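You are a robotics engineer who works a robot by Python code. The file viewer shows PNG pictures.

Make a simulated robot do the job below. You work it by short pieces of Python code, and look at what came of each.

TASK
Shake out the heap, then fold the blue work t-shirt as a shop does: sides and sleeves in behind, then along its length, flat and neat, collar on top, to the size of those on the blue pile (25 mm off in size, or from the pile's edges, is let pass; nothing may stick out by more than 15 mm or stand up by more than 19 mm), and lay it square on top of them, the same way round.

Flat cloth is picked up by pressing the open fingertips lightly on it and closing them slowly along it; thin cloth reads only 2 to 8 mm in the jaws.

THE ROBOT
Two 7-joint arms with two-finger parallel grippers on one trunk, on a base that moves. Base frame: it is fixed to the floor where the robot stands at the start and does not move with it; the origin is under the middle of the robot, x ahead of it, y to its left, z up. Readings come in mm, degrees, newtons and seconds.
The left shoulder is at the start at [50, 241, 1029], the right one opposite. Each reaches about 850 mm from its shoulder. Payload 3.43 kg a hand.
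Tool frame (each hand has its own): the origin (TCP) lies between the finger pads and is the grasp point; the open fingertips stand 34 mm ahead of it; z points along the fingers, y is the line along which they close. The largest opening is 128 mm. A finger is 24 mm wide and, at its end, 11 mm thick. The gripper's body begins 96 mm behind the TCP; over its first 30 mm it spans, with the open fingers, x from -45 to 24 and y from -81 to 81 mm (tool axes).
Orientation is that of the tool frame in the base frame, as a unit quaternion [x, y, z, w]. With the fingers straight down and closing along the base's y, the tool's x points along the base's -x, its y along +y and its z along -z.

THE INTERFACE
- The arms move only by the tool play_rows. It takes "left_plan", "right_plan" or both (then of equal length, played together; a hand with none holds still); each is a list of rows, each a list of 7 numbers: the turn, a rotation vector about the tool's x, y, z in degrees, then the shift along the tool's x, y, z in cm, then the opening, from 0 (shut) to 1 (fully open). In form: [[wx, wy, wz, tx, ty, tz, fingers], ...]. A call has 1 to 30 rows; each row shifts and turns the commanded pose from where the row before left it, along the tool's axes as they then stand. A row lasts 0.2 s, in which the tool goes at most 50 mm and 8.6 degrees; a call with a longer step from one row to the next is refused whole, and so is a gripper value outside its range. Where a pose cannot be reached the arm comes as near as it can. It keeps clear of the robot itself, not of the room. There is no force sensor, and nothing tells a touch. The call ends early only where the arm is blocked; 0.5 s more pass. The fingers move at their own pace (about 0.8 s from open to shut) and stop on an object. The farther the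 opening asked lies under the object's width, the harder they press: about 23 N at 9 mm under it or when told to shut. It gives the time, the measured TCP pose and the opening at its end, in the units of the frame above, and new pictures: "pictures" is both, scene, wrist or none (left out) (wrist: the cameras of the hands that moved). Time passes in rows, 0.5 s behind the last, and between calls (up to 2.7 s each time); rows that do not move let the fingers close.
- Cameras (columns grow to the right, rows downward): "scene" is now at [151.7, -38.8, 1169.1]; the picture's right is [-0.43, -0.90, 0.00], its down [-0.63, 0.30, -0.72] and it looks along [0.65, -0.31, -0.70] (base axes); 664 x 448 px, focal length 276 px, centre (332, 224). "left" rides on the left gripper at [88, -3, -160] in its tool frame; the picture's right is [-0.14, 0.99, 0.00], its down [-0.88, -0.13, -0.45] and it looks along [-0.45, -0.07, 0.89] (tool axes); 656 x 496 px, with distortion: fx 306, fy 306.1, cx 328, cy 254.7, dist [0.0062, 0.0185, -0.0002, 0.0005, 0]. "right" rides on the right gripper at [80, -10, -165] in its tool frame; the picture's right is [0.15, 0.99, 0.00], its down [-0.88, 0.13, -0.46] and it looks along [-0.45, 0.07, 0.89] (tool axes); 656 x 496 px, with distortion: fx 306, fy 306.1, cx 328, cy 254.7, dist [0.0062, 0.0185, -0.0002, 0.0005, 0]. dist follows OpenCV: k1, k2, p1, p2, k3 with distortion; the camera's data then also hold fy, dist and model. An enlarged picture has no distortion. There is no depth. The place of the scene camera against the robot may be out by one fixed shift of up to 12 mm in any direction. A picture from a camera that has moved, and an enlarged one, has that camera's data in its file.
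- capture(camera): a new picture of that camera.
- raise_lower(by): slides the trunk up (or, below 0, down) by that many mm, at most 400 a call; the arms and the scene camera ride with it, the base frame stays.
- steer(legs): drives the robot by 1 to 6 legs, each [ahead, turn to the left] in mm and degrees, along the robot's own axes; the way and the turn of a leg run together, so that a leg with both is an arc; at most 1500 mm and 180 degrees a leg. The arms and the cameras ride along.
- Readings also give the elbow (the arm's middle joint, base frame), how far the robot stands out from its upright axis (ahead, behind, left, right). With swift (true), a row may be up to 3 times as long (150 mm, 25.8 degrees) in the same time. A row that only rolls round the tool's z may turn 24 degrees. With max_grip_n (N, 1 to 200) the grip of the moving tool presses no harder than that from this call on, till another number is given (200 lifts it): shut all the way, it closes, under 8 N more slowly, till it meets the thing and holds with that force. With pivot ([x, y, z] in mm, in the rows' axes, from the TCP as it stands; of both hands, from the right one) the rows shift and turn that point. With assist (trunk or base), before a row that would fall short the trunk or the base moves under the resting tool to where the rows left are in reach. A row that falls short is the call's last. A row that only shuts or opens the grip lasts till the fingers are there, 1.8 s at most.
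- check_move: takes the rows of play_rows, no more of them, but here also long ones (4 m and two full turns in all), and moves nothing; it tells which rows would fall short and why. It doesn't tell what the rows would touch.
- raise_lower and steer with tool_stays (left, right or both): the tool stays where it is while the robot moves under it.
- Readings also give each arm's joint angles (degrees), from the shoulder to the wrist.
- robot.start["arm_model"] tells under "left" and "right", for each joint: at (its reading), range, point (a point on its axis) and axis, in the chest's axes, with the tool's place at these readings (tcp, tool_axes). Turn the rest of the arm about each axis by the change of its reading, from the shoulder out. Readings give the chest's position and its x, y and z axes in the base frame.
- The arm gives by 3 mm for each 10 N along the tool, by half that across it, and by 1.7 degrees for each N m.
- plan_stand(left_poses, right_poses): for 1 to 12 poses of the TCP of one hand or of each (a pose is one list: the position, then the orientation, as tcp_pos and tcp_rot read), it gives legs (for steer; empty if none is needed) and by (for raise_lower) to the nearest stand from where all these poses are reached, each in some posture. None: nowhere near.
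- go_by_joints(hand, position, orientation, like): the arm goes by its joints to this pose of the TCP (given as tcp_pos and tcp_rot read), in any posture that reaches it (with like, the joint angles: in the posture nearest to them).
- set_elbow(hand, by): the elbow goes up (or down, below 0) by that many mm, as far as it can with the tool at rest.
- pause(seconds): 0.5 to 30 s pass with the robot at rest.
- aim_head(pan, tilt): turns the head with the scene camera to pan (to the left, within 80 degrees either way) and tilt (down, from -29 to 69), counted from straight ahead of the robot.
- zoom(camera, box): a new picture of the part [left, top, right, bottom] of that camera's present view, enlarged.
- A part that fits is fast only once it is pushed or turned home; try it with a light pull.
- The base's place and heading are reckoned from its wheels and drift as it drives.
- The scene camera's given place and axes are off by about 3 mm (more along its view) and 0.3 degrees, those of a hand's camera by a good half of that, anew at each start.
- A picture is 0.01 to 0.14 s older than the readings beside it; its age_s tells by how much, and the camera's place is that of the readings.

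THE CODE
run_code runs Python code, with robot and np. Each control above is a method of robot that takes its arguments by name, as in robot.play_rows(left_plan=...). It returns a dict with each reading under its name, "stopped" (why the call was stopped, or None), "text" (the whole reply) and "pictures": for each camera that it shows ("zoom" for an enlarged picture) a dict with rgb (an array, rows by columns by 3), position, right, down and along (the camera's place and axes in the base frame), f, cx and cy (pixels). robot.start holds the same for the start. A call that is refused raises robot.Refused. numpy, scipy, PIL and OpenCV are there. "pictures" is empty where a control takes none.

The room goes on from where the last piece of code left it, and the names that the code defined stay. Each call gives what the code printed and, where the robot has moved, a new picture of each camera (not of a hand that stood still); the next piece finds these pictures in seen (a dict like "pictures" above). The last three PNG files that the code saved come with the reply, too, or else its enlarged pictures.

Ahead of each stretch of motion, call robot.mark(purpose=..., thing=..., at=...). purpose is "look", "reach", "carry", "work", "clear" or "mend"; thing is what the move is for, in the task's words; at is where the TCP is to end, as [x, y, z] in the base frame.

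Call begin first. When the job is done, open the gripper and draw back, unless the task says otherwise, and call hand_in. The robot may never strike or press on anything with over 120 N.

Request:
begin()

```text
The code runs in /workdir/runs/start0.
t: 0.0
left_tcp_pos: [474.6, 65.6, 1085.9]
left_tcp_rot: [0.001, 1.0, 0.0, 0.001]
left_width: 128.0
left_joint angles: [120.5, 11.1, -82.3, 61.5, -68.3, 115.1, -122.7]
left_elbow: [314.0, 281.0, 1188.0]
right_tcp_pos: [296.6, -225.8, 1124.4]
right_tcp_rot: [0.0, 1.0, -0.002, 0.0]
right_width: 128.0
right_joint angles: [-7.4, 139.8, 50.5, 102.4, -31.5, 104.0, -132.6]
right_elbow: [94.0, -429.0, 1272.0]
trunk travel left (down, up): [-200.0, 201.0]
robot x, y, heading: [3.8, 1.6, -0.1]
stands out: [520.0, 280.0, 350.0, 500.0]
chest position: [0.0, 0.0, 1028.8]
chest axes: [[1.0, 0.0, 0.0], [0.0, 1.0, 0.0], [0.0, 0.0, 1.0]]
head pan, tilt: [-25.4, 44.3]
at 0 s; pictures: scene, right, left
```

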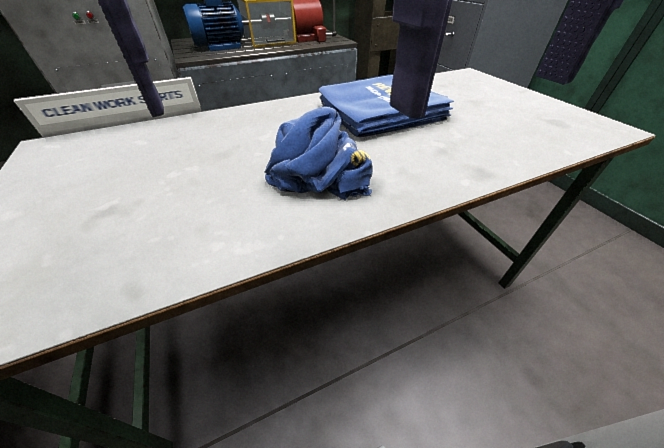

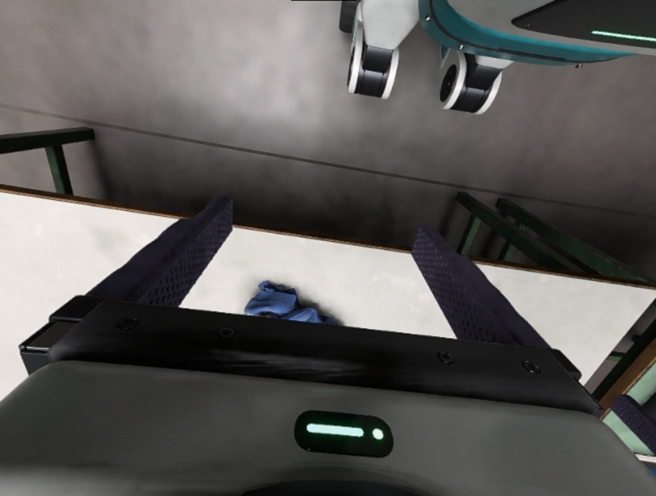

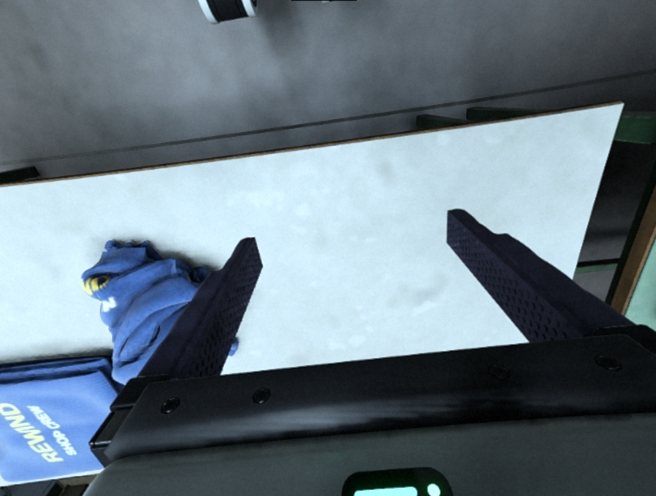

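```python
import json
s=robot.start
for k,v in s.items():
    if k not in('pictures','text'): print(k, v if k!='arm_model' else json.dumps(v))
for c,p in s['pictures'].items():
    print(c,{k:(v if k!='rgb' else v.shape) for k,v in p.items()})
robot.zoom(camera='scene',box=[240,50,480,212])
robot.zoom(camera='left',box=[0,220,260,496])
```

```text
stopped None
t 0.0
left_tcp_pos [474.6, 65.6, 1085.9]
left_tcp_rot [0.001, 1.0, 0.0, 0.001]
left_width 128.0
left_joint angles [120.5, 11.1, -82.3, 61.5, -68.3, 115.1, -122.7]
left_elbow [314.0, 281.0, 1188.0]
right_tcp_pos [296.6, -225.8, 1124.4]
right_tcp_rot [0.0, 1.0, -0.002, 0.0]
right_width 128.0
right_joint angles [-7.4, 139.8, 50.5, 102.4, -31.5, 104.0, -132.6]
right_elbow [94.0, -429.0, 1272.0]
trunk travel left (down, up) [-200.0, 201.0]
robot x, y, heading [3.8, 1.6, -0.1]
stands out [520.0, 280.0, 350.0, 500.0]
chest position [0.0, 0.0, 1028.8]
chest axes [[1.0, 0.0, 0.0], [0.0, 1.0, 0.0], [0.0, 0.0, 1.0]]
head pan, tilt [-25.4, 44.3]
arm_model {"left": {"at": [120.54, 11.12, -82.25, 61.51, -68.3, 115.14, -122.72], "range": [[-66.0, 170.0], [-23.0, 147.0], [-147.0, 147.0], [2.0, 144.0], [-164.0, 164.0], [-115.0, 115.0], [-172.0, 172.0]], "point": [[50.0, 176.7, 0.0], [50.0, 241.1, 0.0], [128.6, 259.1, 46.4], [313.9, 281.5, 158.8], [374.6, 220.9, 206.4], [474.1, 65.4, 293.1], [474.2, 65.4, 238.1]], "axis": [[0.0, -1.0, 0.0], [-0.5082, 0.0, 0.8613], [-0.8451, -0.1928, -0.4986], [0.5259, -0.1323, -0.8402], [-0.4876, 0.7625, -0.4253], [0.842, 0.5395, 0.0021], [-0.002, -0.0007, 1.0]], "slides": [false, false, false, false, false, false, false], "tcp": [474.6, 65.6, 57.1], "tool_axes": [[-1.0, 0.0013, -0.002], [0.0013, 1.0, 0.0007], [0.002, 0.0007, -1.0]]}, "right": {"at": [-7.38, 139.84, 50.48, 102.36, -31.54, 103.98, -132.64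], "range": [[-66.0, 170.0], [-23.0, 147.0], [-147.0, 147.0], [2.0, 144.0], [-164.0, 164.0], [-115.0, 115.0], [-172.0, 172.0]], "point": [[50.0, -176.8, 0.0], [50.0, -241.2, 0.0], [59.1, -301.1, 70.5], [94.3, -429.3, 243.2], [162.4, -370.8, 282.8], [296.6, -225.2, 331.7], [296.6, -225.3, 276.7]], "axis": [[0.0, -1.0, 0.0], [-0.9917, 0.0, 0.1285], [0.0982, -0.645, 0.7579], [-0.7122, 0.4863, 0.5061], [0.6579, 0.7139, 0.2398], [-0.7351, 0.678, -0.0019], [0.0001, -0.0027, -1.0]], "slides": [false, false, false, false, false, false, false], "tcp": [296.6, -225.8, 95.7], "tool_axes": [[-1.0, 0.0008, -0.0001], [0.0008, 1.0, -0.0027], [0.0001, -0.0027, -1.0]]}}
scene {'position': array([ 151.7,  -38.8, 1169.1]), 'right': array([-0.4286, -0.9035,  0.    ]), 'down': array([-0.6313,  0.2994, -0.7154]), 'along': array([ 0.6464, -0.3066, -0.6987]), 'f': 275.8, 'cx': 332.0, 'cy': 224.0, 'age_s': 0.052, 'rgb': (448, 664, 3)}
right {'position': array([ 216.4, -234.9, 1289.7]), 'right': array([-0.1489,  0.9889, -0.0012]), 'down': array([0.8804, 0.1331, 0.4552]), 'along': array([ 0.4503,  0.0668, -0.8904]), 'f': 306.0, 'cx': 328.0, 'cy': 254.7, 'fy': 306.1, 'dist': array([ 0.0062,  0.0185, -0.0002,  0.0005,  0.    ]), 'model': 'radial', 'age_s': 0.045, 'rgb': (496, 656, 3)}
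left {'position': array([ 386.4,   62.3, 1245.5]), 'right': array([ 0.1444,  0.9895, -0.0022]), 'down': array([ 0.8808, -0.1275,  0.456 ]), 'along': array([ 0.4509, -0.0678, -0.89  ]), 'f': 306.0, 'cx': 328.0, 'cy': 254.7, 'fy': 306.1, 'dist': array([ 0.0062,  0.0185, -0.0002,  0.0005,  0.    ]), 'model': 'radial', 'age_s': 0.027, 'rgb': (496, 656, 3)}
at 0 s; pictures: 002_zoom.png, 003_zoom.png
```

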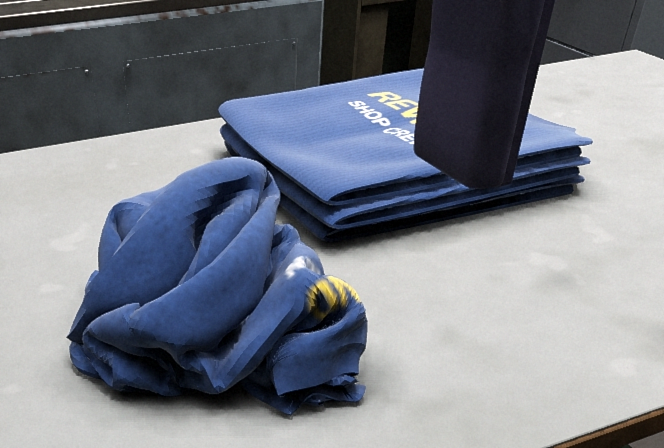

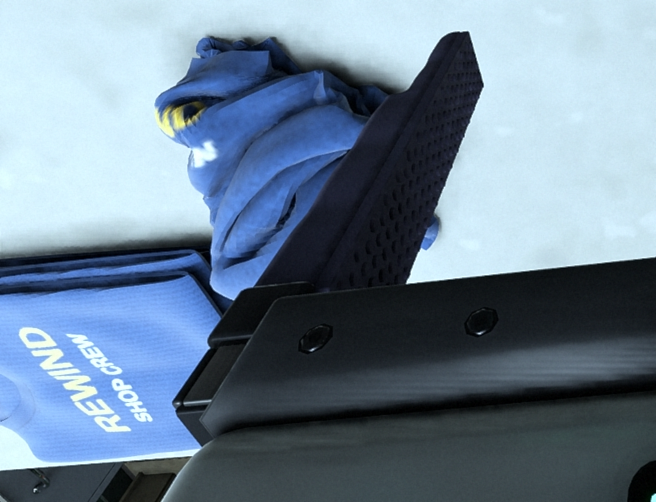

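```python
import cv2
from PIL import Image, ImageDraw
from scipy.spatial.transform import Rotation as Rot, Slerp
def ray(p,u,v):
    fx=p['f'];fy=p.get('fy',fx)
    if 'dist' in p and p['dist'] is not None:
        K=np.array([[fx,0,p['cx']],[0,fy,p['cy']],[0,0,1.]])
        x,y=cv2.undistortPoints(np.array([[[u,v]]],float),K,np.array(p['dist'],float))[0,0]
    else: x,y=(u-p['cx'])/fx,(v-p['cy'])/fy
    d=np.array(p['along'])+x*np.array(p['right'])+y*np.array(p['down'])
    return np.array(p['position'],float),d/np.linalg.norm(d)
def hit(p,u,v,z):
    o,d=ray(p,u,v); return o+d*(z-o[2])/d[2]
def tri(*obs):
    A=np.zeros((3,3));b=np.zeros(3);rs=[ray(*o) for o in obs]
    for o,d in rs:
        M=np.eye(3)-np.outer(d,d);A+=M;b+=M@o
    X=np.linalg.solve(A,b)
    return X,[round(float(np.linalg.norm(np.cross(X-o,d))),1) for o,d in rs]
def proj(p,X):
    X=np.atleast_2d(np.array(X,float))-p['position']
    z=X@p['along'];x=X@p['right']/z;y=X@p['down']/z
    if 'dist' in p and p['dist'] is not None:
        k1,k2,p1,p2,k3=p['dist'];r2=x*x+y*y;f=1+k1*r2+k2*r2*r2+k3*r2**3
        x,y=x*f+2*p1*x*y+p2*(r2+2*x*x),y*f+p1*(r2+2*y*y)+2*p2*x*y
    return np.stack([p['cx']+p['f']*x,p['cy']+p.get('fy',p['f'])*y],-1),z
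np.set_printoptions(precision=1,suppress=True,linewidth=150)
S=s['pictures']
def save(a,n,k=1):
    im=Image.fromarray(a); 
    if k!=1: im=im.resize((int(im.width*k),int(im.height*k)),Image.LANCZOS)
    im.save(n)
for z in (700,720,740,760,780,800):
    print(z,'scene edge',hit(S['scene'],0,367,z),hit(S['scene'],655,136,z),'left',hit(S['left'],623,103,z),hit(S['left'],0,186,z),'right',hit(S['right'],0,191,z),hit(S['right'],650,287,z))
print(tri((S['scene'],360,157),(S['left'],92,286)))
print(tri((S['scene'],348,146),(S['left'],110,304)))
robot.zoom(camera='scene',box=[300,55,470,160])
robot.zoom(camera='left',box=[0,330,166,496])
```

```text
700 scene edge [517.9 371.8 700. ] [  496.6 -1494.9   700. ] left [466.2 513.2 700. ] [ 446.5 -529.4  700. ] right [ 473.4 -830.1  700. ] [487.6 527.4 700. ]
720 scene edge [502.3 354.3 720. ] [  481.9 -1432.8   720. ] left [463.3 496.7 720. ] [ 444.3 -507.7  720. ] right [ 464.7 -809.9  720. ] [478.4 501.5 720. ]
740 scene edge [486.7 336.8 740. ] [  467.2 -1370.7   740. ] left [460.3 480.2 740. ] [ 442.1 -486.   740. ] right [ 456.  -789.8  740. ] [469.2 475.7 740. ]
760 scene edge [471.1 319.3 760. ] [  452.5 -1308.7   760. ] left [457.4 463.6 760. ] [ 439.9 -464.3  760. ] right [ 447.3 -769.6  760. ] [460.  449.8 760. ]
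780 scene edge [455.5 301.8 780. ] [  437.8 -1246.6   780. ] left [454.5 447.1 780. ] [ 437.7 -442.6  780. ] right [ 438.6 -749.4  780. ] [450.8 424.  780. ]
800 scene edge [439.8 284.3 800. ] [  423.1 -1184.5   800. ] left [451.6 430.6 800. ] [ 435.5 -420.9  800. ] right [ 429.9 -729.2  800. ] [441.6 398.1 800. ]
(array([ 574.1, -302.7,  876.8]), [1.1, 1.1])
(array([ 602.5, -287.1,  887.5]), [2.5, 2.5])
at 0 s; pictures: 004_zoom.png, 005_zoom.png
```

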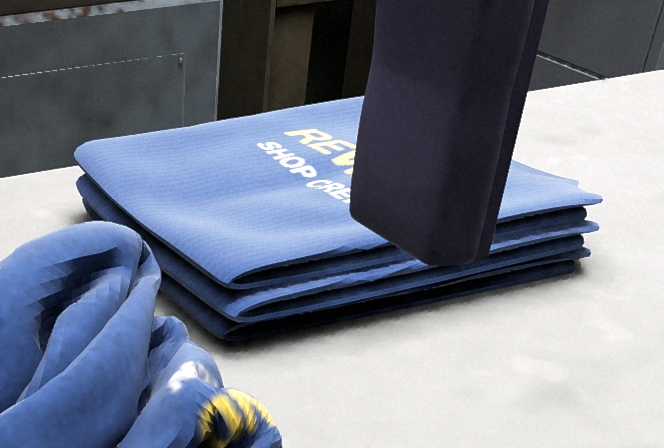

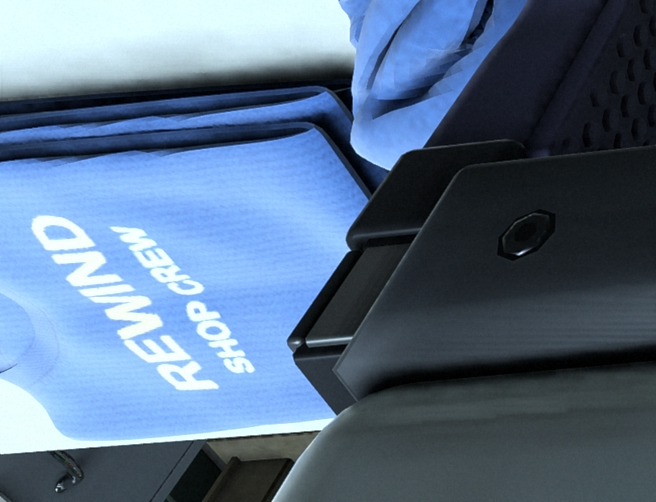

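```python
Zs=robot.zoom(camera='scene',box=[300,55,470,160])['pictures']['zoom']
Zl=robot.zoom(camera='left',box=[0,330,166,496])['pictures']['zoom']
print({k:v for k,v in Zs.items() if k!='rgb'},Zs['rgb'].shape)
print({k:v for k,v in Zl.items() if k!='rgb'},Zl['rgb'].shape)
print('top near-left',tri((Zs,230,284),(Zl,315,124)))
print('R letter',tri((Zs,285,133),(Zl,218,386)))
print('S letter',tri((Zs,258,146),(Zl,252,368)))
for z in (780,790,800):
    print(z,[hit(S['scene'],u,v,z) for u,v in [(20,141),(470,69),(655,136),(0,367),(0,165)]],hit(S['left'],623,103,z),hit(S['left'],574,277,z),hit(Zs,228,342,z),hit(Zs,576,273,z))
for z in (835,845,855):
    print(z,[hit(Zs,u,v,z) for u,v in [(230,284),(76,149),(603,200),(580,183)]],[hit(Zl,u,v,z) for u,v in [(315,124),(60,436),(300,418),(0,160)]])
```

```text
{'position': array([ 151.7,  -38.8, 1169.1]), 'right': array([-0.4, -0.9,  0. ]), 'down': array([-0.6,  0.3, -0.7]), 'along': array([ 0.6, -0.3, -0.7]), 'f': 1077.4, 'cx': 125.0, 'cy': 679.0, 'age_s': 0.052} (448, 664, 3)
{'position': array([ 386.4,   62.3, 1245.5]), 'right': array([ 0.1,  1. , -0. ]), 'down': array([ 0.9, -0.1,  0.5]), 'along': array([ 0.5, -0.1, -0.9]), 'f': 937.3, 'cx': 1006.2, 'cy': -224.1, 'age_s': 0.027} (502, 656, 3)
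top near-left (array([ 753.7, -400.9,  853.5]), [1.7, 1.7])
R letter (array([ 973.2, -577.3,  862.2]), [1.2, 1.2])
S letter (array([ 955. , -540.7,  862.9]), [0.5, 0.5])
780 [array([1215.2,  464.6,  780. ]), array([ 1183.6, -1254.6,   780. ]), array([  437.8, -1246.6,   780. ]), array([455.5, 301.8, 780. ]), array([1076.8,  472.5,  780. ])] [454.5 447.1 780. ] [727.3 446.4 780. ] [ 809.5 -437.5  780. ] [ 790.9 -762.1  780. ]
790 [array([1187.9,  451.6,  790. ]), array([ 1157.1, -1223.4,   790. ]), array([  430.4, -1215.5,   790. ]), array([447.6, 293. , 790. ]), array([1053.1,  459.3,  790. ])] [453.  438.8 790. ] [720.  438.1 790. ] [ 792.6 -427.2  790. ] [ 774.4 -743.5  790. ]
800 [array([1160.5,  438.7,  800. ]), array([ 1130.6, -1192.1,   800. ]), array([  423.1, -1184.5,   800. ]), array([439.8, 284.3, 800. ]), array([1029.3,  446.2,  800. ])] [451.6 430.6 800. ] [712.7 429.9 800. ] [ 775.7 -417.   800. ] [ 758.  -724.9  800. ]
835 [array([ 791.8, -425. ,  835. ]), array([1092.4, -436.5,  835. ]), array([ 798.5, -776.6,  835. ]), array([ 835.6, -786. ,  835. ])] [array([ 769.8, -420. ,  835. ]), array([1056.8, -775.5,  835. ]), array([1060.3, -579.6,  835. ]), array([ 771.2, -630.3,  835. ])]
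845 [array([ 772.6, -413.4,  845. ]), array([1064.3, -424.6,  845. ]), array([ 779.2, -754.5,  845. ]), array([ 815.1, -763.6,  845. ])] [array([ 760.4, -408.3,  845. ]), array([1040.5, -755.1,  845. ]), array([1043.9, -564. ,  845. ]), array([ 761.8, -613.4,  845. ])]
855 [array([ 753.4, -401.8,  855. ]), array([1036.1, -412.7,  855. ]), array([ 759.8, -732.4,  855. ]), array([ 794.6, -741.2,  855. ])] [array([ 751.1, -396.5,  855. ]), array([1024.2, -734.7,  855. ]), array([1027.4, -548.4,  855. ]), array([ 752.4, -596.5,  855. ])]
at 0 s; pictures: 006_zoom.png, 007_zoom.png
```

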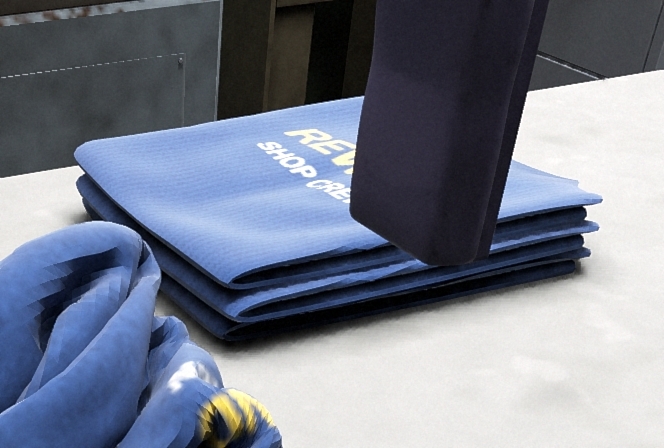

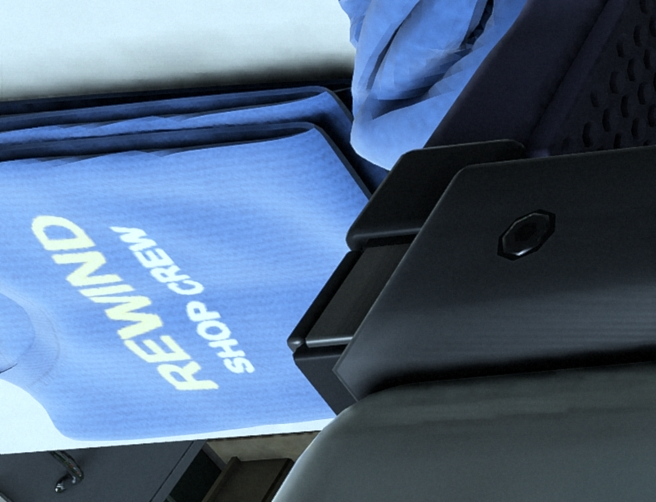

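```python
Hs=robot.zoom(camera='scene',box=[250,100,400,205])['pictures']['zoom']
Hl=robot.zoom(camera='left',box=[60,225,260,385])['pictures']['zoom']
Hr=robot.zoom(camera='right',box=[230,255,350,345])['pictures']['zoom']
```

```text
at 0 s; pictures: 008_zoom.png, 009_zoom.png, 010_zoom.png
```

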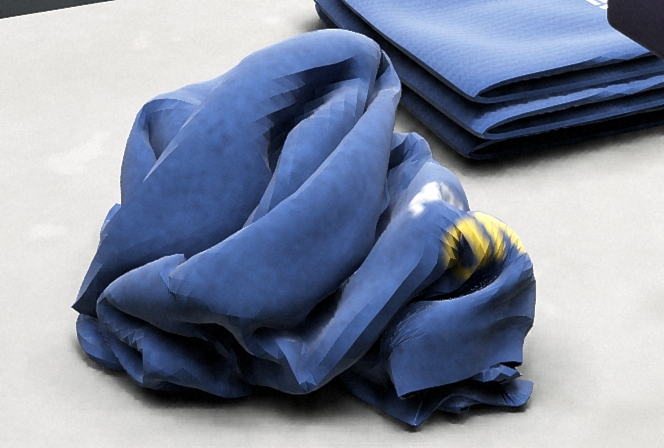

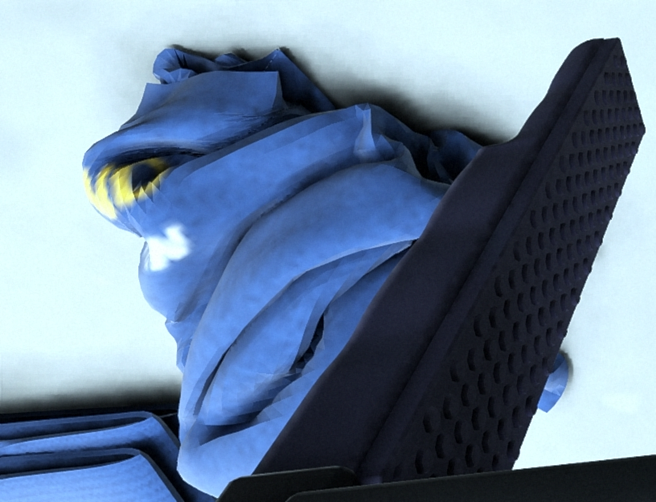

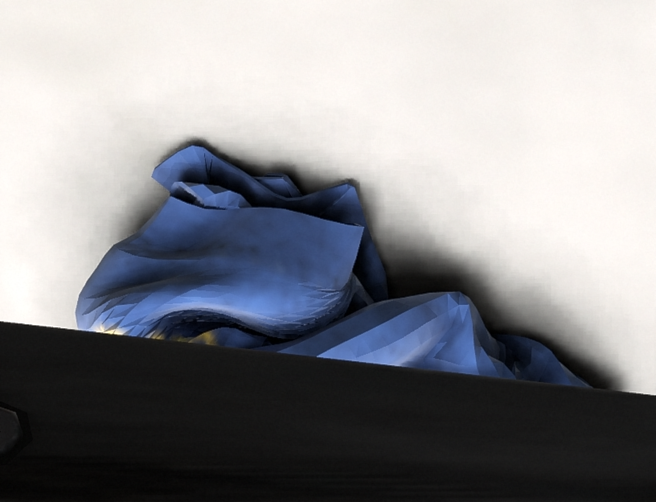

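```python
print('neck pt',tri((Hs,397,396),(Hl,279,72),(Hr,362,227)))
print('outer',tri((Hs,522,362),(Hl,147,85),(Hr,168,197)))
print('sleeve bit',tri((Hs,416,426),(Hl,279,48),(Hr,352,182)))
print('sleeve bit2',tri((Hs,528,403),(Hl,165,47),(Hr,195,144)))
print('top',tri((Hs,340,32),(Hl,190,470)))
for z in (0,50):
    print('wheel',[hit(S['right'],u,v,z) for u,v in [(370,98),(468,114)]])
for z in (150,250,350):
    print('base',[hit(S['right'],u,v,z) for u,v in [(430,25),(500,55),(580,66),(655,62)]])
for z in (700,800,900):
    print('bench',[hit(S['right'],u,v,z) for u,v in [(590,395),(655,335)]],[hit(S['left'],u,v,z) for u,v in [(610,310),(655,205)]])
print('legs',[hit(S['right'],u,v,0) for u,v in [(90,135),(465,197),(505,203)]],[hit(S['scene'],u,v,0) for u,v in [(505,287)]])
robot.zoom(camera='right',box=[420,130,656,496])
robot.zoom(camera='right',box=[320,0,656,150])
robot.zoom(camera='left',box=[400,60,656,360])
```

```text
neck pt (array([ 548.5, -245.5,  820.7]), [0.6, 1.3, 1.8])
outer (array([ 544.7, -311.4,  822.7]), [1.0, 1.7, 2.0])
sleeve bit (array([ 541.4, -251.7,  805.1]), [1.2, 1.6, 2.0])
sleeve bit2 (array([ 531.4, -306.5,  808. ]), [2.7, 2.0, 2.1])
top (array([ 687.1, -281.1,  939. ]), [0.5, 0.5])
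wheel [array([194.4, -80.9,   0. ]), array([193.6, 299.6,   0. ])]
wheel [array([195.3, -86.9,  50. ]), array([194.5, 278.9,  50. ])]
base [array([-16.5,  37.4, 150. ]), array([ 25.8, 274.1, 150. ]), array([ 22.7, 528.5, 150. ]), array([ -9.6, 739.2, 150. ])]
base [array([  4. ,  13.5, 250. ]), array([ 42.5, 229.4, 250. ]), array([ 39.7, 461.5, 250. ]), array([ 10.2, 653.7, 250. ])]
base [array([ 24.4, -10.4, 350. ]), array([ 59.2, 184.8, 350. ]), array([ 56.7, 394.5, 350. ]), array([ 30.1, 568.2, 350. ])]
bench [array([835.1, 584.9, 700. ]), array([611.8, 619.7, 700. ])] [array([882.5, 602.8, 700. ]), array([647.8, 615.7, 700. ])]
bench [array([730.1, 445.9, 800. ]), array([544.8, 474.7, 800. ])] [array([791.5, 503.7, 800. ]), array([599.9, 514.3, 800. ])]
bench [array([625.2, 306.8, 900. ]), array([477.7, 329.8, 900. ])] [array([700.6, 404.7, 900. ]), array([552. , 412.8, 900. ])]
legs [array([  489.1, -1135.2,     0. ]), array([504.9, 403.2,   0. ]), array([505.4, 582.6,  -0. ])] [array([  468.1, -1130.4,     0. ])]
at 0 s; pictures: 011_zoom.png, 012_zoom.png, 013_zoom.png
```

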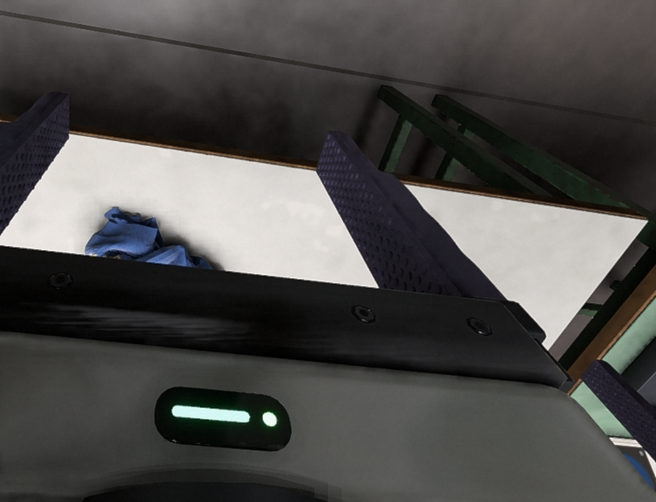

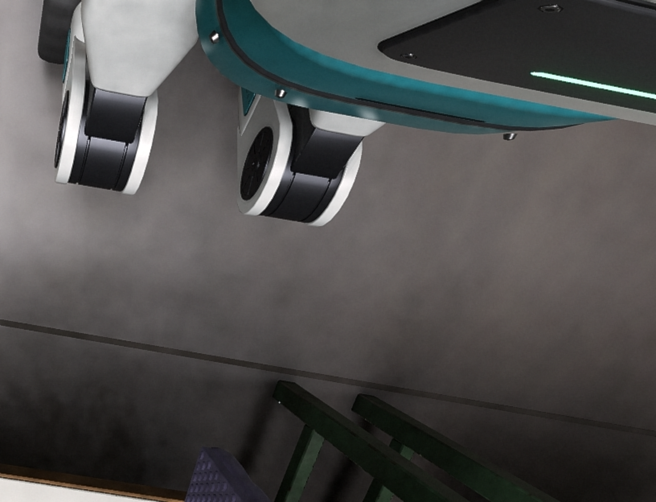

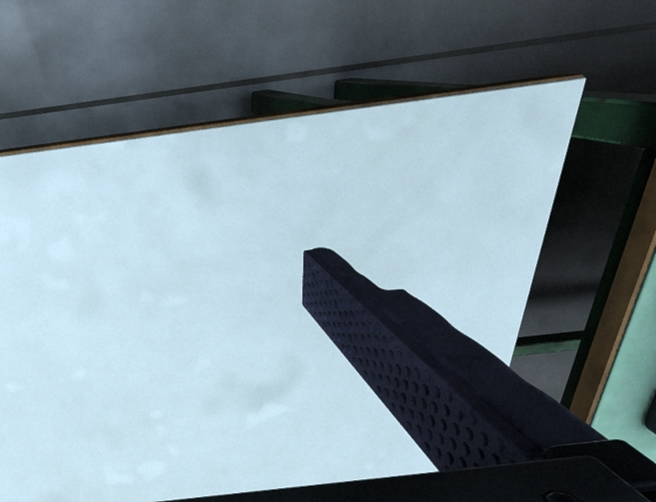

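```python
print(tri((S['left'],228,20),(S['right'],370,95)),tri((S['left'],228,20),(S['right'],468,110)))
AM=s['arm_model']
def fk(h,q,full=False):
    m=AM[h];R=np.eye(3);t=np.zeros(3);pts=[];ax=[]
    for i in range(7):
        a=np.array(m['axis'][i]);a=a/np.linalg.norm(a);p=np.array(m['point'][i])
        pts.append(R@p+t);ax.append(R@a)
        Ri=Rot.from_rotvec(a*np.radians(q[i]-m['at'][i])).as_matrix()
        t=R@(p-Ri@p)+t;R=R@Ri
    P=R@np.array(m['tcp'])+t;O=R@np.array(m['tool_axes']).T
    return (P,O,np.array(pts),np.array(ax)) if full else (P,O)
for h in('left','right'):
    P,O,pts,ax=fk(h,np.zeros(7),True);print(h,P,O,pts,ax,sep='\n')
robot.zoom(camera='left',box=[150,0,400,100])
robot.zoom(camera='scene',box=[400,330,664,448])
```

```text
(array([ 200.7, -133.6,  401.2]), [6.9, 6.9]) (array([243.7, -38.1, 775.4]), [43.5, 43.5])
left
[  50.1  241.2 -846. ]
[[-1.  0. -0.]
 [ 0.  1.  0.]
 [ 0.  0. -1.]]
[[  50.   176.7    0. ]
 [  50.   241.1    0. ]
 [  50.   241.2  -93. ]
 [  70.   241.1 -310. ]
 [  50.1  241.1 -406. ]
 [  50.1  241.1 -610. ]
 [  50.   241.1 -665. ]]
[[ 0. -1.  0.]
 [ 1.  0.  0.]
 [-0.  0.  1.]
 [-0. -1.  0.]
 [ 0.  0.  1.]
 [-0. -1. -0.]
 [ 0. -0.  1.]]
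right
[  49.9 -241.3 -846. ]
[[-1.  0.  0.]
 [ 0.  1.  0.]
 [-0.  0. -1.]]
[[  50.  -176.8    0. ]
 [  50.  -241.2    0. ]
 [  50.  -241.3  -93. ]
 [  69.9 -241.2 -310. ]
 [  49.9 -241.2 -406. ]
 [  49.9 -241.2 -610. ]
 [  49.9 -241.2 -665. ]]
[[ 0. -1.  0.]
 [-1.  0.  0.]
 [-0.  0. -1.]
 [ 0. -1. -0.]
 [-0.  0. -1.]
 [-0. -1. -0.]
 [ 0.  0. -1.]]
at 0 s; pictures: 014_zoom.png, 015_zoom.png
```

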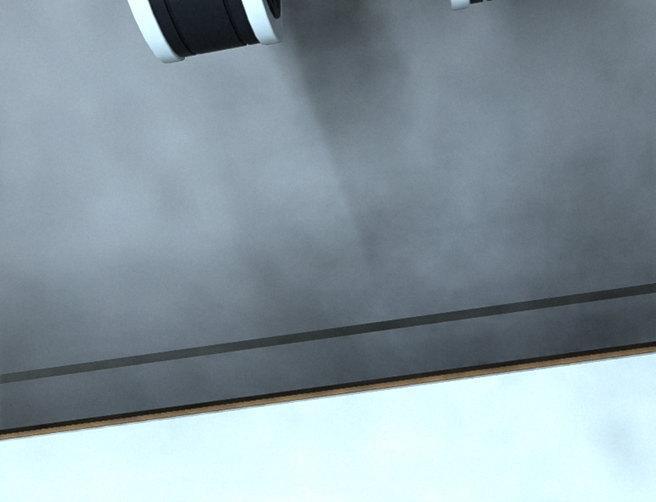

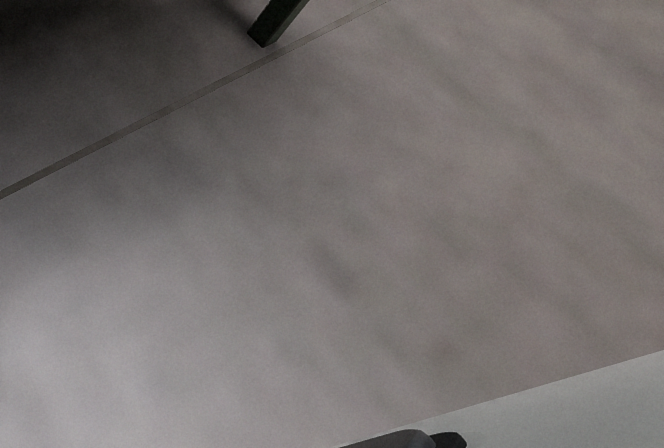

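```python
from scipy.optimize import least_squares
ST=dict(s)           # latest readings
OPEN={'left':1.0,'right':1.0}
def upd(r):
    for k,v in r.items():
        if k not in('pictures','text'): ST[k]=v
    if r.get('stopped'): print('STOPPED:',r['stopped'])
    return r
def pose(h): return np.array(ST[h+'_tcp_pos'],float),Rot.from_quat(ST[h+'_tcp_rot'])
def unit(v): v=np.array(v,float);return v/np.linalg.norm(v)
def ori(z,y):
    z=unit(z);y=np.array(y,float);y=unit(y-z*(y@z));return Rot.from_matrix(np.stack([np.cross(y,z),y,z],1))
def zdir(az,tilt):
    a,t=np.radians([az,tilt]);return np.array([np.sin(t)*np.cos(a),np.sin(t)*np.sin(a),-np.cos(t)])
def hdir(az): a=np.radians(az);return np.array([np.cos(a),np.sin(a),0])
def ik(h,P,R,base,q0=None,n=12,seed=0):
    bx,by,th,cz=base;Rb=Rot.from_euler('z',th,degrees=True)
    Pc=Rb.inv().apply(np.array(P,float)-[bx,by,cz]);Rc=(Rb.inv()*R).as_matrix()
    rg=np.array(AM[h]['range']);rng=np.random.default_rng(seed);out=[]
    for k in range(n):
        qi=np.array(q0 if (q0 is not None and k==0) else rng.uniform(rg[:,0],rg[:,1]),float);qi=np.clip(qi,rg[:,0]+2.1,rg[:,1]-2.1)
        def f(q):
            p,o=fk(h,q);return np.r_[p-Pc,Rot.from_matrix(o@Rc.T).as_rotvec()*300,(q-qi)*0.002]
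        r=least_squares(f,qi,bounds=(rg[:,0]+2,rg[:,1]-2),max_nfev=60)
        out.append((float(np.linalg.norm(r.fun[:6])),r.x))
    return out
def interp(P0,R0,g0,wps,step=42,astep=7.5):
    """wps: list of dict(p,R,g,n). gives absolute poses per row"""
    out=[]
    for w in wps:
        P1=np.array(w.get('p',P0),float);R1=w.get('R',R0);g1=w.get('g',g0)
        ang=np.degrees((R0.inv()*R1).magnitude())
        n=w.get('n') or max(1,int(np.ceil(max(np.linalg.norm(P1-P0)/w.get('step',step),ang/astep))))
        rv=(R0.inv()*R1).as_rotvec()
        for i in range(1,n+1):
            u=i/n;out.append((P0+(P1-P0)*u,R0*Rot.from_rotvec(rv*u),g0+(g1-g0)*u))
        P0,R0,g0=P1,R1,g1
    return out
def smooth(h,seq,k=1):
    # round the corners of a path, keeping its ends
    P0,R0=pose(h);P=np.array([P0]+[a[0] for a in seq])
    for _ in range(k): P[1:-1]=0.25*P[:-2]+0.5*P[1:-1]+0.25*P[2:]
    return [(P[i+1],a[1],a[2]) for i,a in enumerate(seq)]
def path(h,wps,sm=0,**k):
    P0,R0=pose(h);q=interp(P0,R0,OPEN[h],wps,**k);return smooth(h,q,sm) if sm else q
def torows(P0,R0,seq):
    rows=[]
    for P,R,g in seq:
        w=np.degrees((R0.inv()*R).as_rotvec());t=R0.inv().apply(P-P0)/10
        rows.append([float(x) for x in (*w,*t,min(1,max(0,g)))]);P0,R0=P,R
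    return rows
def plans(L,Rr):
    n=max(len(L or []),len(Rr or []));d={}
    for h,q in(('left',L),('right',Rr)):
        if q: q=list(q)+[q[-1]]*(n-len(q));d[h+'_plan']=torows(*pose(h),q)
    return d,n
def check(L=None,R=None,**k):
    d,n=plans(L,R)
    if n>30:
        idx=np.unique(np.linspace(0,n-1,30).round().astype(int))
        ex=lambda q:[(list(q)+[q[-1]]*n)[i] for i in idx] if q else None
        d,n=plans(ex(L),ex(R))
    r=robot.check_move(**d,**k);print(r['text']);return r
def show():
    for h in('left','right'):
        P,R=pose(h);M=R.as_matrix()
        print(h,P,'z',np.round(M[:,2],2).tolist(),'y',np.round(M[:,1],2).tolist(),'w',ST[h+'_width'],'q',ST[h+'_joint angles'],'elb',ST[h+'_elbow'])
    print('t',ST['t'],'base',ST['robot x, y, heading'],'chest',ST['chest position'],'head',ST['head pan, tilt'])
def play(L=None,R=None,quiet=False,**k):
    d,n=plans(L,R);m=int(np.ceil(n/30));c=int(np.ceil(n/m))
    for i in range(0,n,c):
        r=upd(robot.play_rows(**{a:b[i:i+c] for a,b in d.items()},**k))
        for h in('left','right'):
            if h+'_plan' in d: OPEN[h]=d[h+'_plan'][i:i+c][-1][6]
        if r.get('stopped'): print(r['text']);break
    for h,q in(('left',L),('right',R)):
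        if q and not quiet: print(h,'rows',n,'err',pose(h)[0]-q[-1][0],'deg %.1f'%np.degrees((pose(h)[1].inv()*q[-1][1]).magnitude()))
    if not quiet: show()
    return r
def best(h,P,R,base,q0=None,n=10):
    o=ik(h,P,R,base,q0,n)
    for e,q in o:
        if e<2: print('  ok',q.round())
    print('min err %.1f'%min(e for e,q in o))
B1=(126,-28,-25,1229)
qL=ST['left_joint angles']
for ya in (0,180):
    print(ya);best('left',[548,-303,835],ori(zdir(-90,15),hdir(ya)),B1,qL)
    print('hang');best('left',[650,-100,1660],ori(zdir(-70,85),hdir(ya+20)),B1,qL)
```

```text
0
  ok [  43.   -5.  -48.   70. -148.   89.  164.]
  ok [ 48.  -1. -57.  70.  41. -85. -11.]
min err 0.0
hang
  ok [ 168.   33. -133.   62.   -7.   47.  154.]
  ok [167. -15. 130.  62. -75. -86. -61.]
  ok [163. -18. 121.  62. -67. -90. -59.]
  ok [-21. 143.  66.  63. -29.  50. 166.]
  ok [ 154.   39. -104.   62.  -38.   52.  170.]
min err 0.0
180
  ok [  72.    5.  -95.   70. -106.   63.    3.]
  ok [  97.   -8. -138.   70.  -60.   34.   -2.]
  ok [  36.  -13.  -34.   70. -162.   93.  -26.]
  ok [  57.    3.  -71.   70. -126.   77.   -4.]
min err 0.0
hang
  ok [139.  38. -73.  62. -64.  62.  -1.]
  ok [ 121.   -8.   32.   62. -162.  109.  -20.]
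  ok [-26. 141.  76.  62. 142. -52. 170.]
  ok [126.  32. -46.  62. -85.  74.   3.]
  ok [-26. 141.  76.  62. -38.  52. -10.]
  ok [128.  34. -51.  62. -82.  71.   3.]
min err 0.0
at 0 s; pictures: none, as the robot has not moved
```

```python
A=robot.zoom(camera='right',box=[596,255,656,315])['pictures']['zoom']
B=robot.zoom(camera='left',box=[590,75,650,135])['pictures']['zoom']
print(A['rgb'].shape,B['rgb'].shape)
```

```text
(502, 656, 3) (502, 656, 3)
at 0 s; pictures: 016_zoom.png, 017_zoom.png
```

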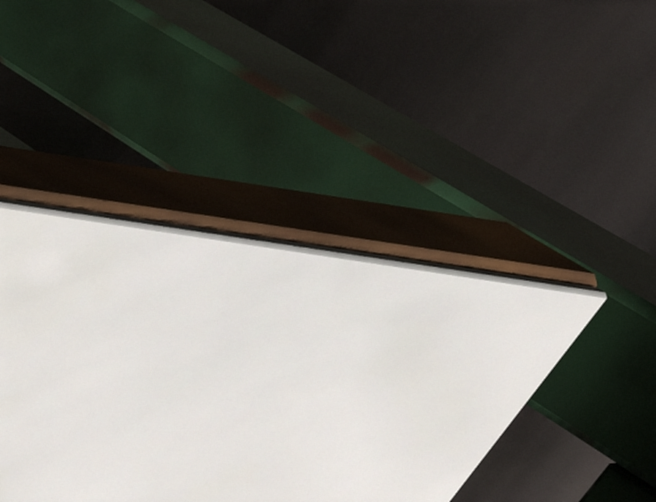

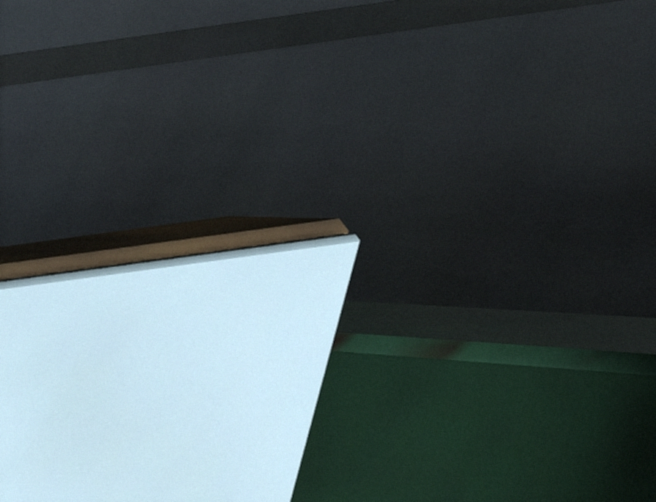

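```python
print(tri((A,606,297),(B,360,239)))
robot.mark(purpose='reach',thing='blue work t-shirt (heap), its shoulder',at=[530,-303,835])
r=upd(robot.steer(legs=[[130,-25]]));print(r['text'])
r=upd(robot.raise_lower(by=195));show()
```

```text
(array([455.3, 447.1, 781.2]), [0.4, 0.4])
t: 1.8
left_tcp_pos: [583.4, -166.6, 1086.4]
left_tcp_rot: [0.215, 0.977, 0.001, 0.001]
left_width: 128.0
left_joint angles: [120.6, 11.0, -82.2, 61.3, -68.3, 115.2, -122.8]
left_elbow: [528.0, 96.0, 1188.1]
right_tcp_pos: [300.0, -356.5, 1124.3]
right_tcp_rot: [0.215, 0.977, -0.001, 0.0]
right_width: 128.0
right_joint angles: [-7.4, 139.8, 50.5, 102.4, -31.6, 103.9, -132.6]
right_elbow: [31.0, -457.0, 1272.0]
trunk travel left (down, up): [-200.0, 201.0]
robot x, y, heading: [124.0, -28.4, -24.9]
stands out: [520.0, 280.0, 350.0, 500.0]
chest position: [125.0, -27.2, 1028.8]
chest axes: [[0.9083, -0.4184, 0.0001], [0.4184, 0.9083, -0.0001], [-0.0001, 0.0002, 1.0]]
head pan, tilt: [-25.4, 44.3]
left [ 584.1 -167.  1280.7] z [0.0, -0.0, -1.0] y [0.42, 0.91, 0.0] w 128.0 q [120.4, 11.1, -82.1, 61.6, -68.5, 115.2, -122.6] elb [529.0, 97.0, 1382.0]
right [ 300.5 -357.4 1318.1] z [-0.0, -0.0, -1.0] y [0.42, 0.91, -0.0] w 128.0 q [-7.5, 139.6, 50.5, 102.6, -31.7, 103.8, -132.6] elb [31.0, -458.0, 1467.0]
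t 4.7 base [124.3, -28.5, -25.0] chest [125.6, -27.7, 1224.1] head [-25.4, 44.3]
at 5 s; pictures: scene, right, left
```

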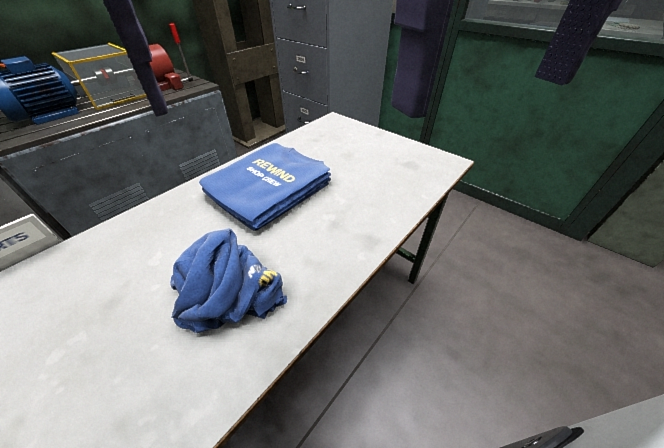

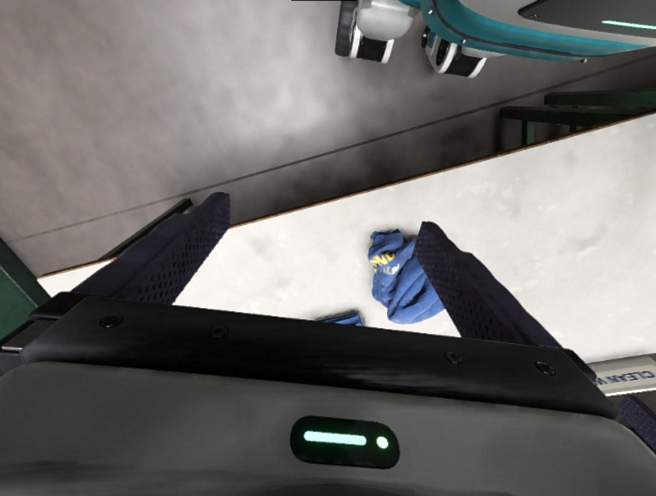

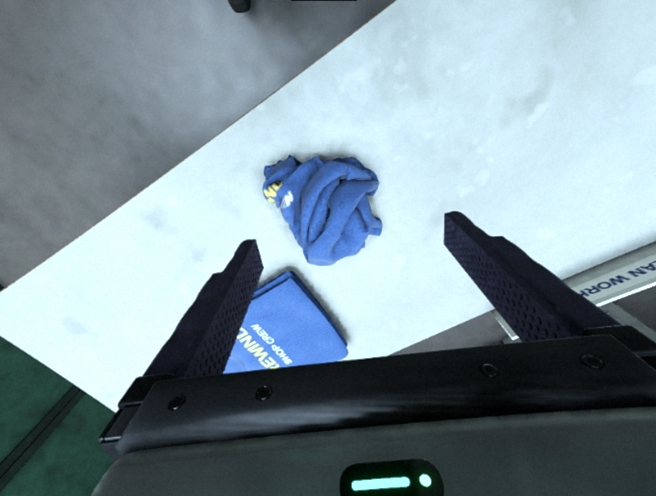

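```python
S1={k:dict(v) for k,v in seen.items()}
def Z(cam,box): return robot.zoom(camera=cam,box=[int(b) for b in box])['pictures']['zoom']
print(tri((S['scene'],655,136),(S1['scene'],473,161),(S1['right'],37,277)))
print(tri((S['scene'],470,69),(S1['scene'],332,112)))
Hl1=Z('left',[245,140,405,275]);Hs1=Z('scene',[150,220,320,340]);Ps1=Z('scene',[185,130,345,238])
```

```text
(array([  415.7, -1148.1,   813.1]), [1.8, 4.9, 3.1])
(array([ 1127.2, -1184.3,   801.9]), [2.5, 2.5])
at 5 s; pictures: 021_zoom.png, 022_zoom.png, 023_zoom.png
```

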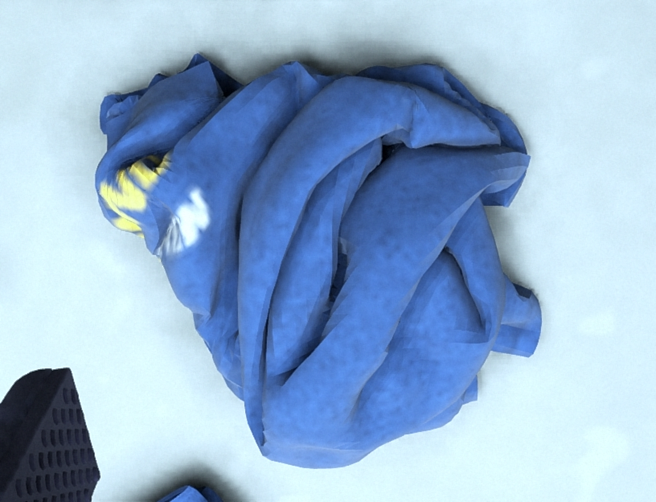

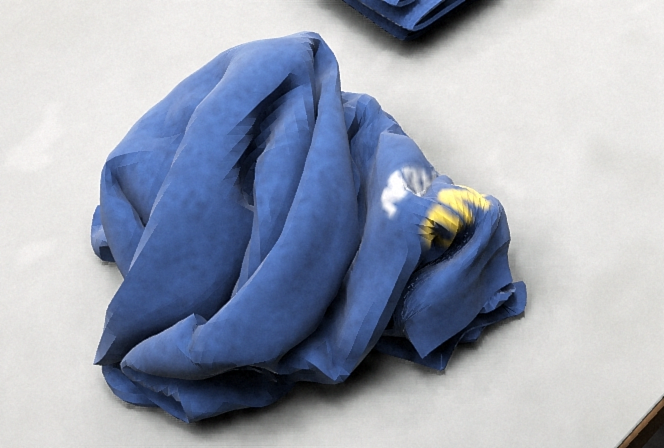

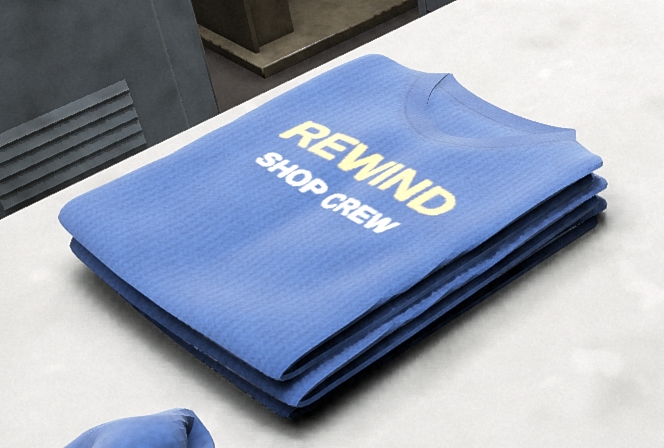

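```python
def edgepts(p,line,n=25,w=7):
    g=p['rgb'].astype(float).mean(2).astype(np.float32);a,b=np.array(line,float);d=unit(b-a);nn=np.array([-d[1],d[0]]);out=[]
    for u in np.linspace(0,1,n):
        c=a+(b-a)*u;ts=np.arange(-w,w+.01,.25);pts=c+ts[:,None]*nn
        v=cv2.remap(g,pts[:,0].astype(np.float32)[None],pts[:,1].astype(np.float32)[None],cv2.INTER_LINEAR)[0]
        gr=np.abs(np.gradient(cv2.GaussianBlur(v[None],(7,1),1.5)[0]));i=gr.argmax()
        if gr[i]>4: out.append(pts[i]+.5)
    return np.array(out)
E={'r0':(S['right'],[(5,192),(170,218)]),'r0b':(S['right'],[(245,229),(400,252)]),'r0c':(S['right'],[(500,266),(640,286)]),'l0':(S['left'],[(10,185),(600,106)]),
   'l1':(S1['left'],[(10,283),(385,8)]),'r1':(S1['right'],[(240,226),(640,117)]),'s0':(S['scene'],[(10,364),(640,141)]),'s1':(S1['scene'],[(222,438),(465,169)])}
EP={k:edgepts(*v) for k,v in E.items()}
for z in (775,785,795,805):
    o=[]
    for k in E:
        W=np.array([hit(E[k][0],*q,z) for q in EP[k]]);c=np.polyfit(W[:,1],W[:,0],1);ym=np.median(W[:,1]);o.append('%s x(%d)=%.1f s%.3f'%(k,ym,np.polyval(c,ym),c[0]))
    print(z,o)
print('neck',tri((Hl1,208,62),(Hr,362,227),(Hl,279,72)),'sleeve',tri((Hl1,197,54),(Hr,352,182),(Hl,279,48)))
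print('neck scene',tri((Hs1,421,358),(Hs,397,396)))
```

```text
775 ['r0 x(-621)=444.3 s0.015', 'r0b x(-209)=449.9 s0.015', 'r0c x(275)=456.0 s0.012', 'l0 x(19)=448.2 s0.018', 'l1 x(-407)=433.7 s0.018', 'r1 x(-131)=444.5 s0.015', 's0 x(-168)=456.4 s0.013', 's1 x(-400)=439.0 s0.016']
785 ['r0 x(-613)=439.9 s0.015', 'r0b x(-210)=445.3 s0.015', 'r0c x(265)=451.3 s0.012', 'l0 x(20)=446.9 s0.018', 'l1 x(-403)=434.7 s0.018', 'r1 x(-134)=441.4 s0.015', 's0 x(-165)=448.7 s0.013', 's1 x(-395)=435.7 s0.016']
795 ['r0 x(-606)=435.5 s0.015', 'r0b x(-210)=440.8 s0.015', 'r0c x(255)=446.7 s0.012', 'l0 x(21)=445.6 s0.018', 'l1 x(-399)=435.7 s0.018', 'r1 x(-137)=438.3 s0.015', 's0 x(-162)=440.9 s0.013', 's1 x(-391)=432.5 s0.016']
805 ['r0 x(-598)=431.0 s0.015', 'r0b x(-211)=436.3 s0.015', 'r0c x(245)=442.0 s0.012', 'l0 x(22)=444.3 s0.018', 'l1 x(-395)=436.7 s0.018', 'r1 x(-139)=435.3 s0.015', 's0 x(-158)=433.2 s0.013', 's1 x(-386)=429.2 s0.016']
neck (array([ 548.6, -246.1,  819.7]), [0.9, 1.6, 1.5]) sleeve (array([ 542.6, -252. ,  803. ]), [0.7, 2.0, 1.4])
neck scene (array([ 539.9, -241. ,  829. ]), [0.1, 0.1])
at 5 s; pictures: none, as the robot has not moved
```

```python
TZ=798.
Rg=ori(zdir(-90,12),hdir(180))
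L=path('left',[dict(p=[530,-288,915],R=Rg,g=42/128)])
check(L)
robot.mark(purpose='reach',thing='blue work t-shirt (heap), its shoulder',at=[530,-300,832])
r=play(L)
```

```text
every row is in reach
left rows 16 err [-0.6 -0.2  0.1] deg 0.3
left [ 529.4 -288.2  915.1] z [0.0, -0.21, -0.98] y [-1.0, -0.0, 0.0] w 42.2 q [100.3, 1.6, -118.5, 80.9, -76.0, 52.8, 9.0] elb [547.0, 34.0, 1270.0]
right [ 300.3 -356.9 1319.1] z [-0.0, -0.0, -1.0] y [0.42, 0.91, -0.0] w 128.0 q [-7.4, 139.8, 50.5, 102.4, -31.6, 104.0, -132.6] elb [31.0, -457.0, 1467.0]
t 8.4 base [124.3, -28.5, -25.0] chest [125.4, -27.4, 1223.6] head [-25.4, 44.3]
at 8 s; pictures: scene, left
```

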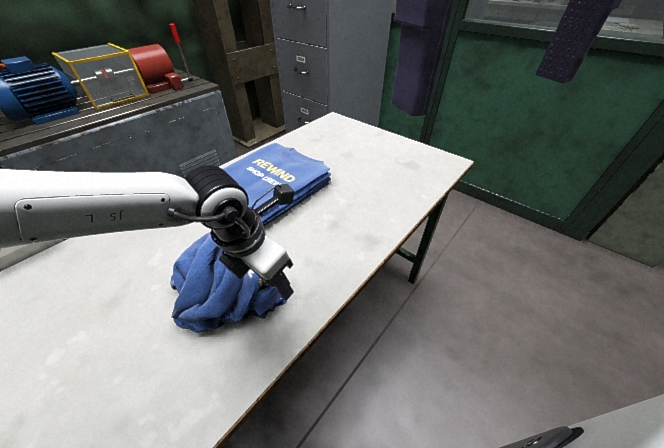

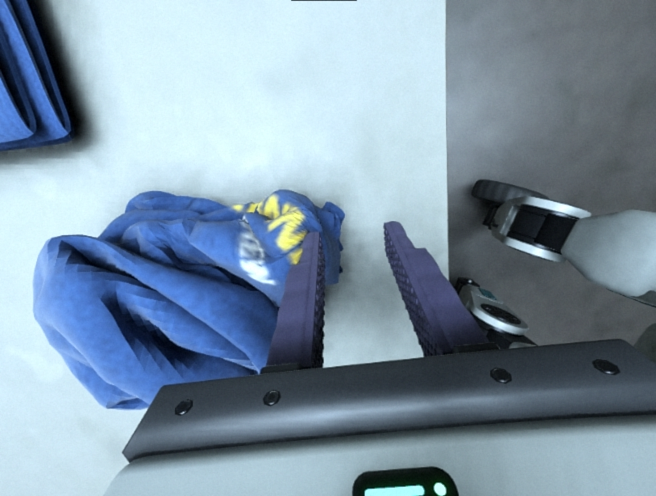

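```python
S2={k:dict(v) for k,v in seen.items()}
Hl2=Z('left',[230,160,400,300])
EP['l2']=edgepts(S2['left'],[(445,10),(448,260)])
for z in (790,798,806):
    W=np.array([hit(S2['left'],*q,z) for q in EP['l2']]);print(z,W[0],W[-1])
print(proj(Hl2,[[548.6,-246,820],[544.7,-311.4,822.7],[531.4,-306.5,808],[542.6,-252,803]])[0])
```

```text
790 [ 430.3 -458.   790. ] [ 434.3 -242.7  790. ]
798 [ 433.1 -454.9  798. ] [ 436.9 -245.4  798. ]
806 [ 435.8 -451.9  806. ] [ 439.6 -248.1  806. ]
[[402.4 432.9]
 [383.7 185.2]
 [438.6 190. ]
 [421.6 388.8]]
at 8 s; pictures: 027_zoom.png
```

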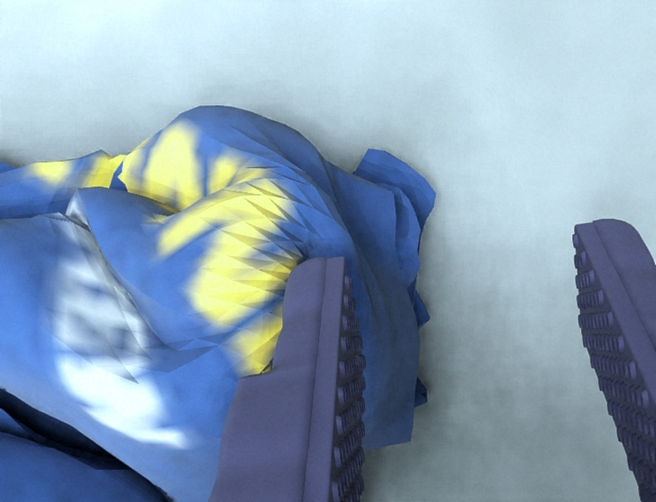

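```python
L=path('left',[dict(p=[536,-298,850],n=3),dict(p=[536,-298,835],n=2)])
r=play(L)
robot.zoom(camera='left',box=[250,150,450,310])
```

```text
left rows 5 err [ 0.  -1.2  8.7] deg 0.8
left [ 536.  -299.2  843.7] z [0.01, -0.21, -0.98] y [-1.0, -0.0, -0.01] w 41.8 q [91.0, -2.7, -122.0, 71.4, -80.0, 48.3, 6.8] elb [539.0, 12.0, 1219.0]
right [ 298.7 -355.7 1319.6] z [-0.0, -0.0, -1.0] y [0.42, 0.91, -0.0] w 128.0 q [-7.5, 139.7, 50.5, 102.5, -31.6, 103.9, -132.6] elb [31.0, -457.0, 1467.0]
t 9.6 base [124.3, -28.4, -25.0] chest [123.9, -26.4, 1224.0] head [-25.4, 44.3]
at 10 s; pictures: scene, left, 029_zoom.png
```

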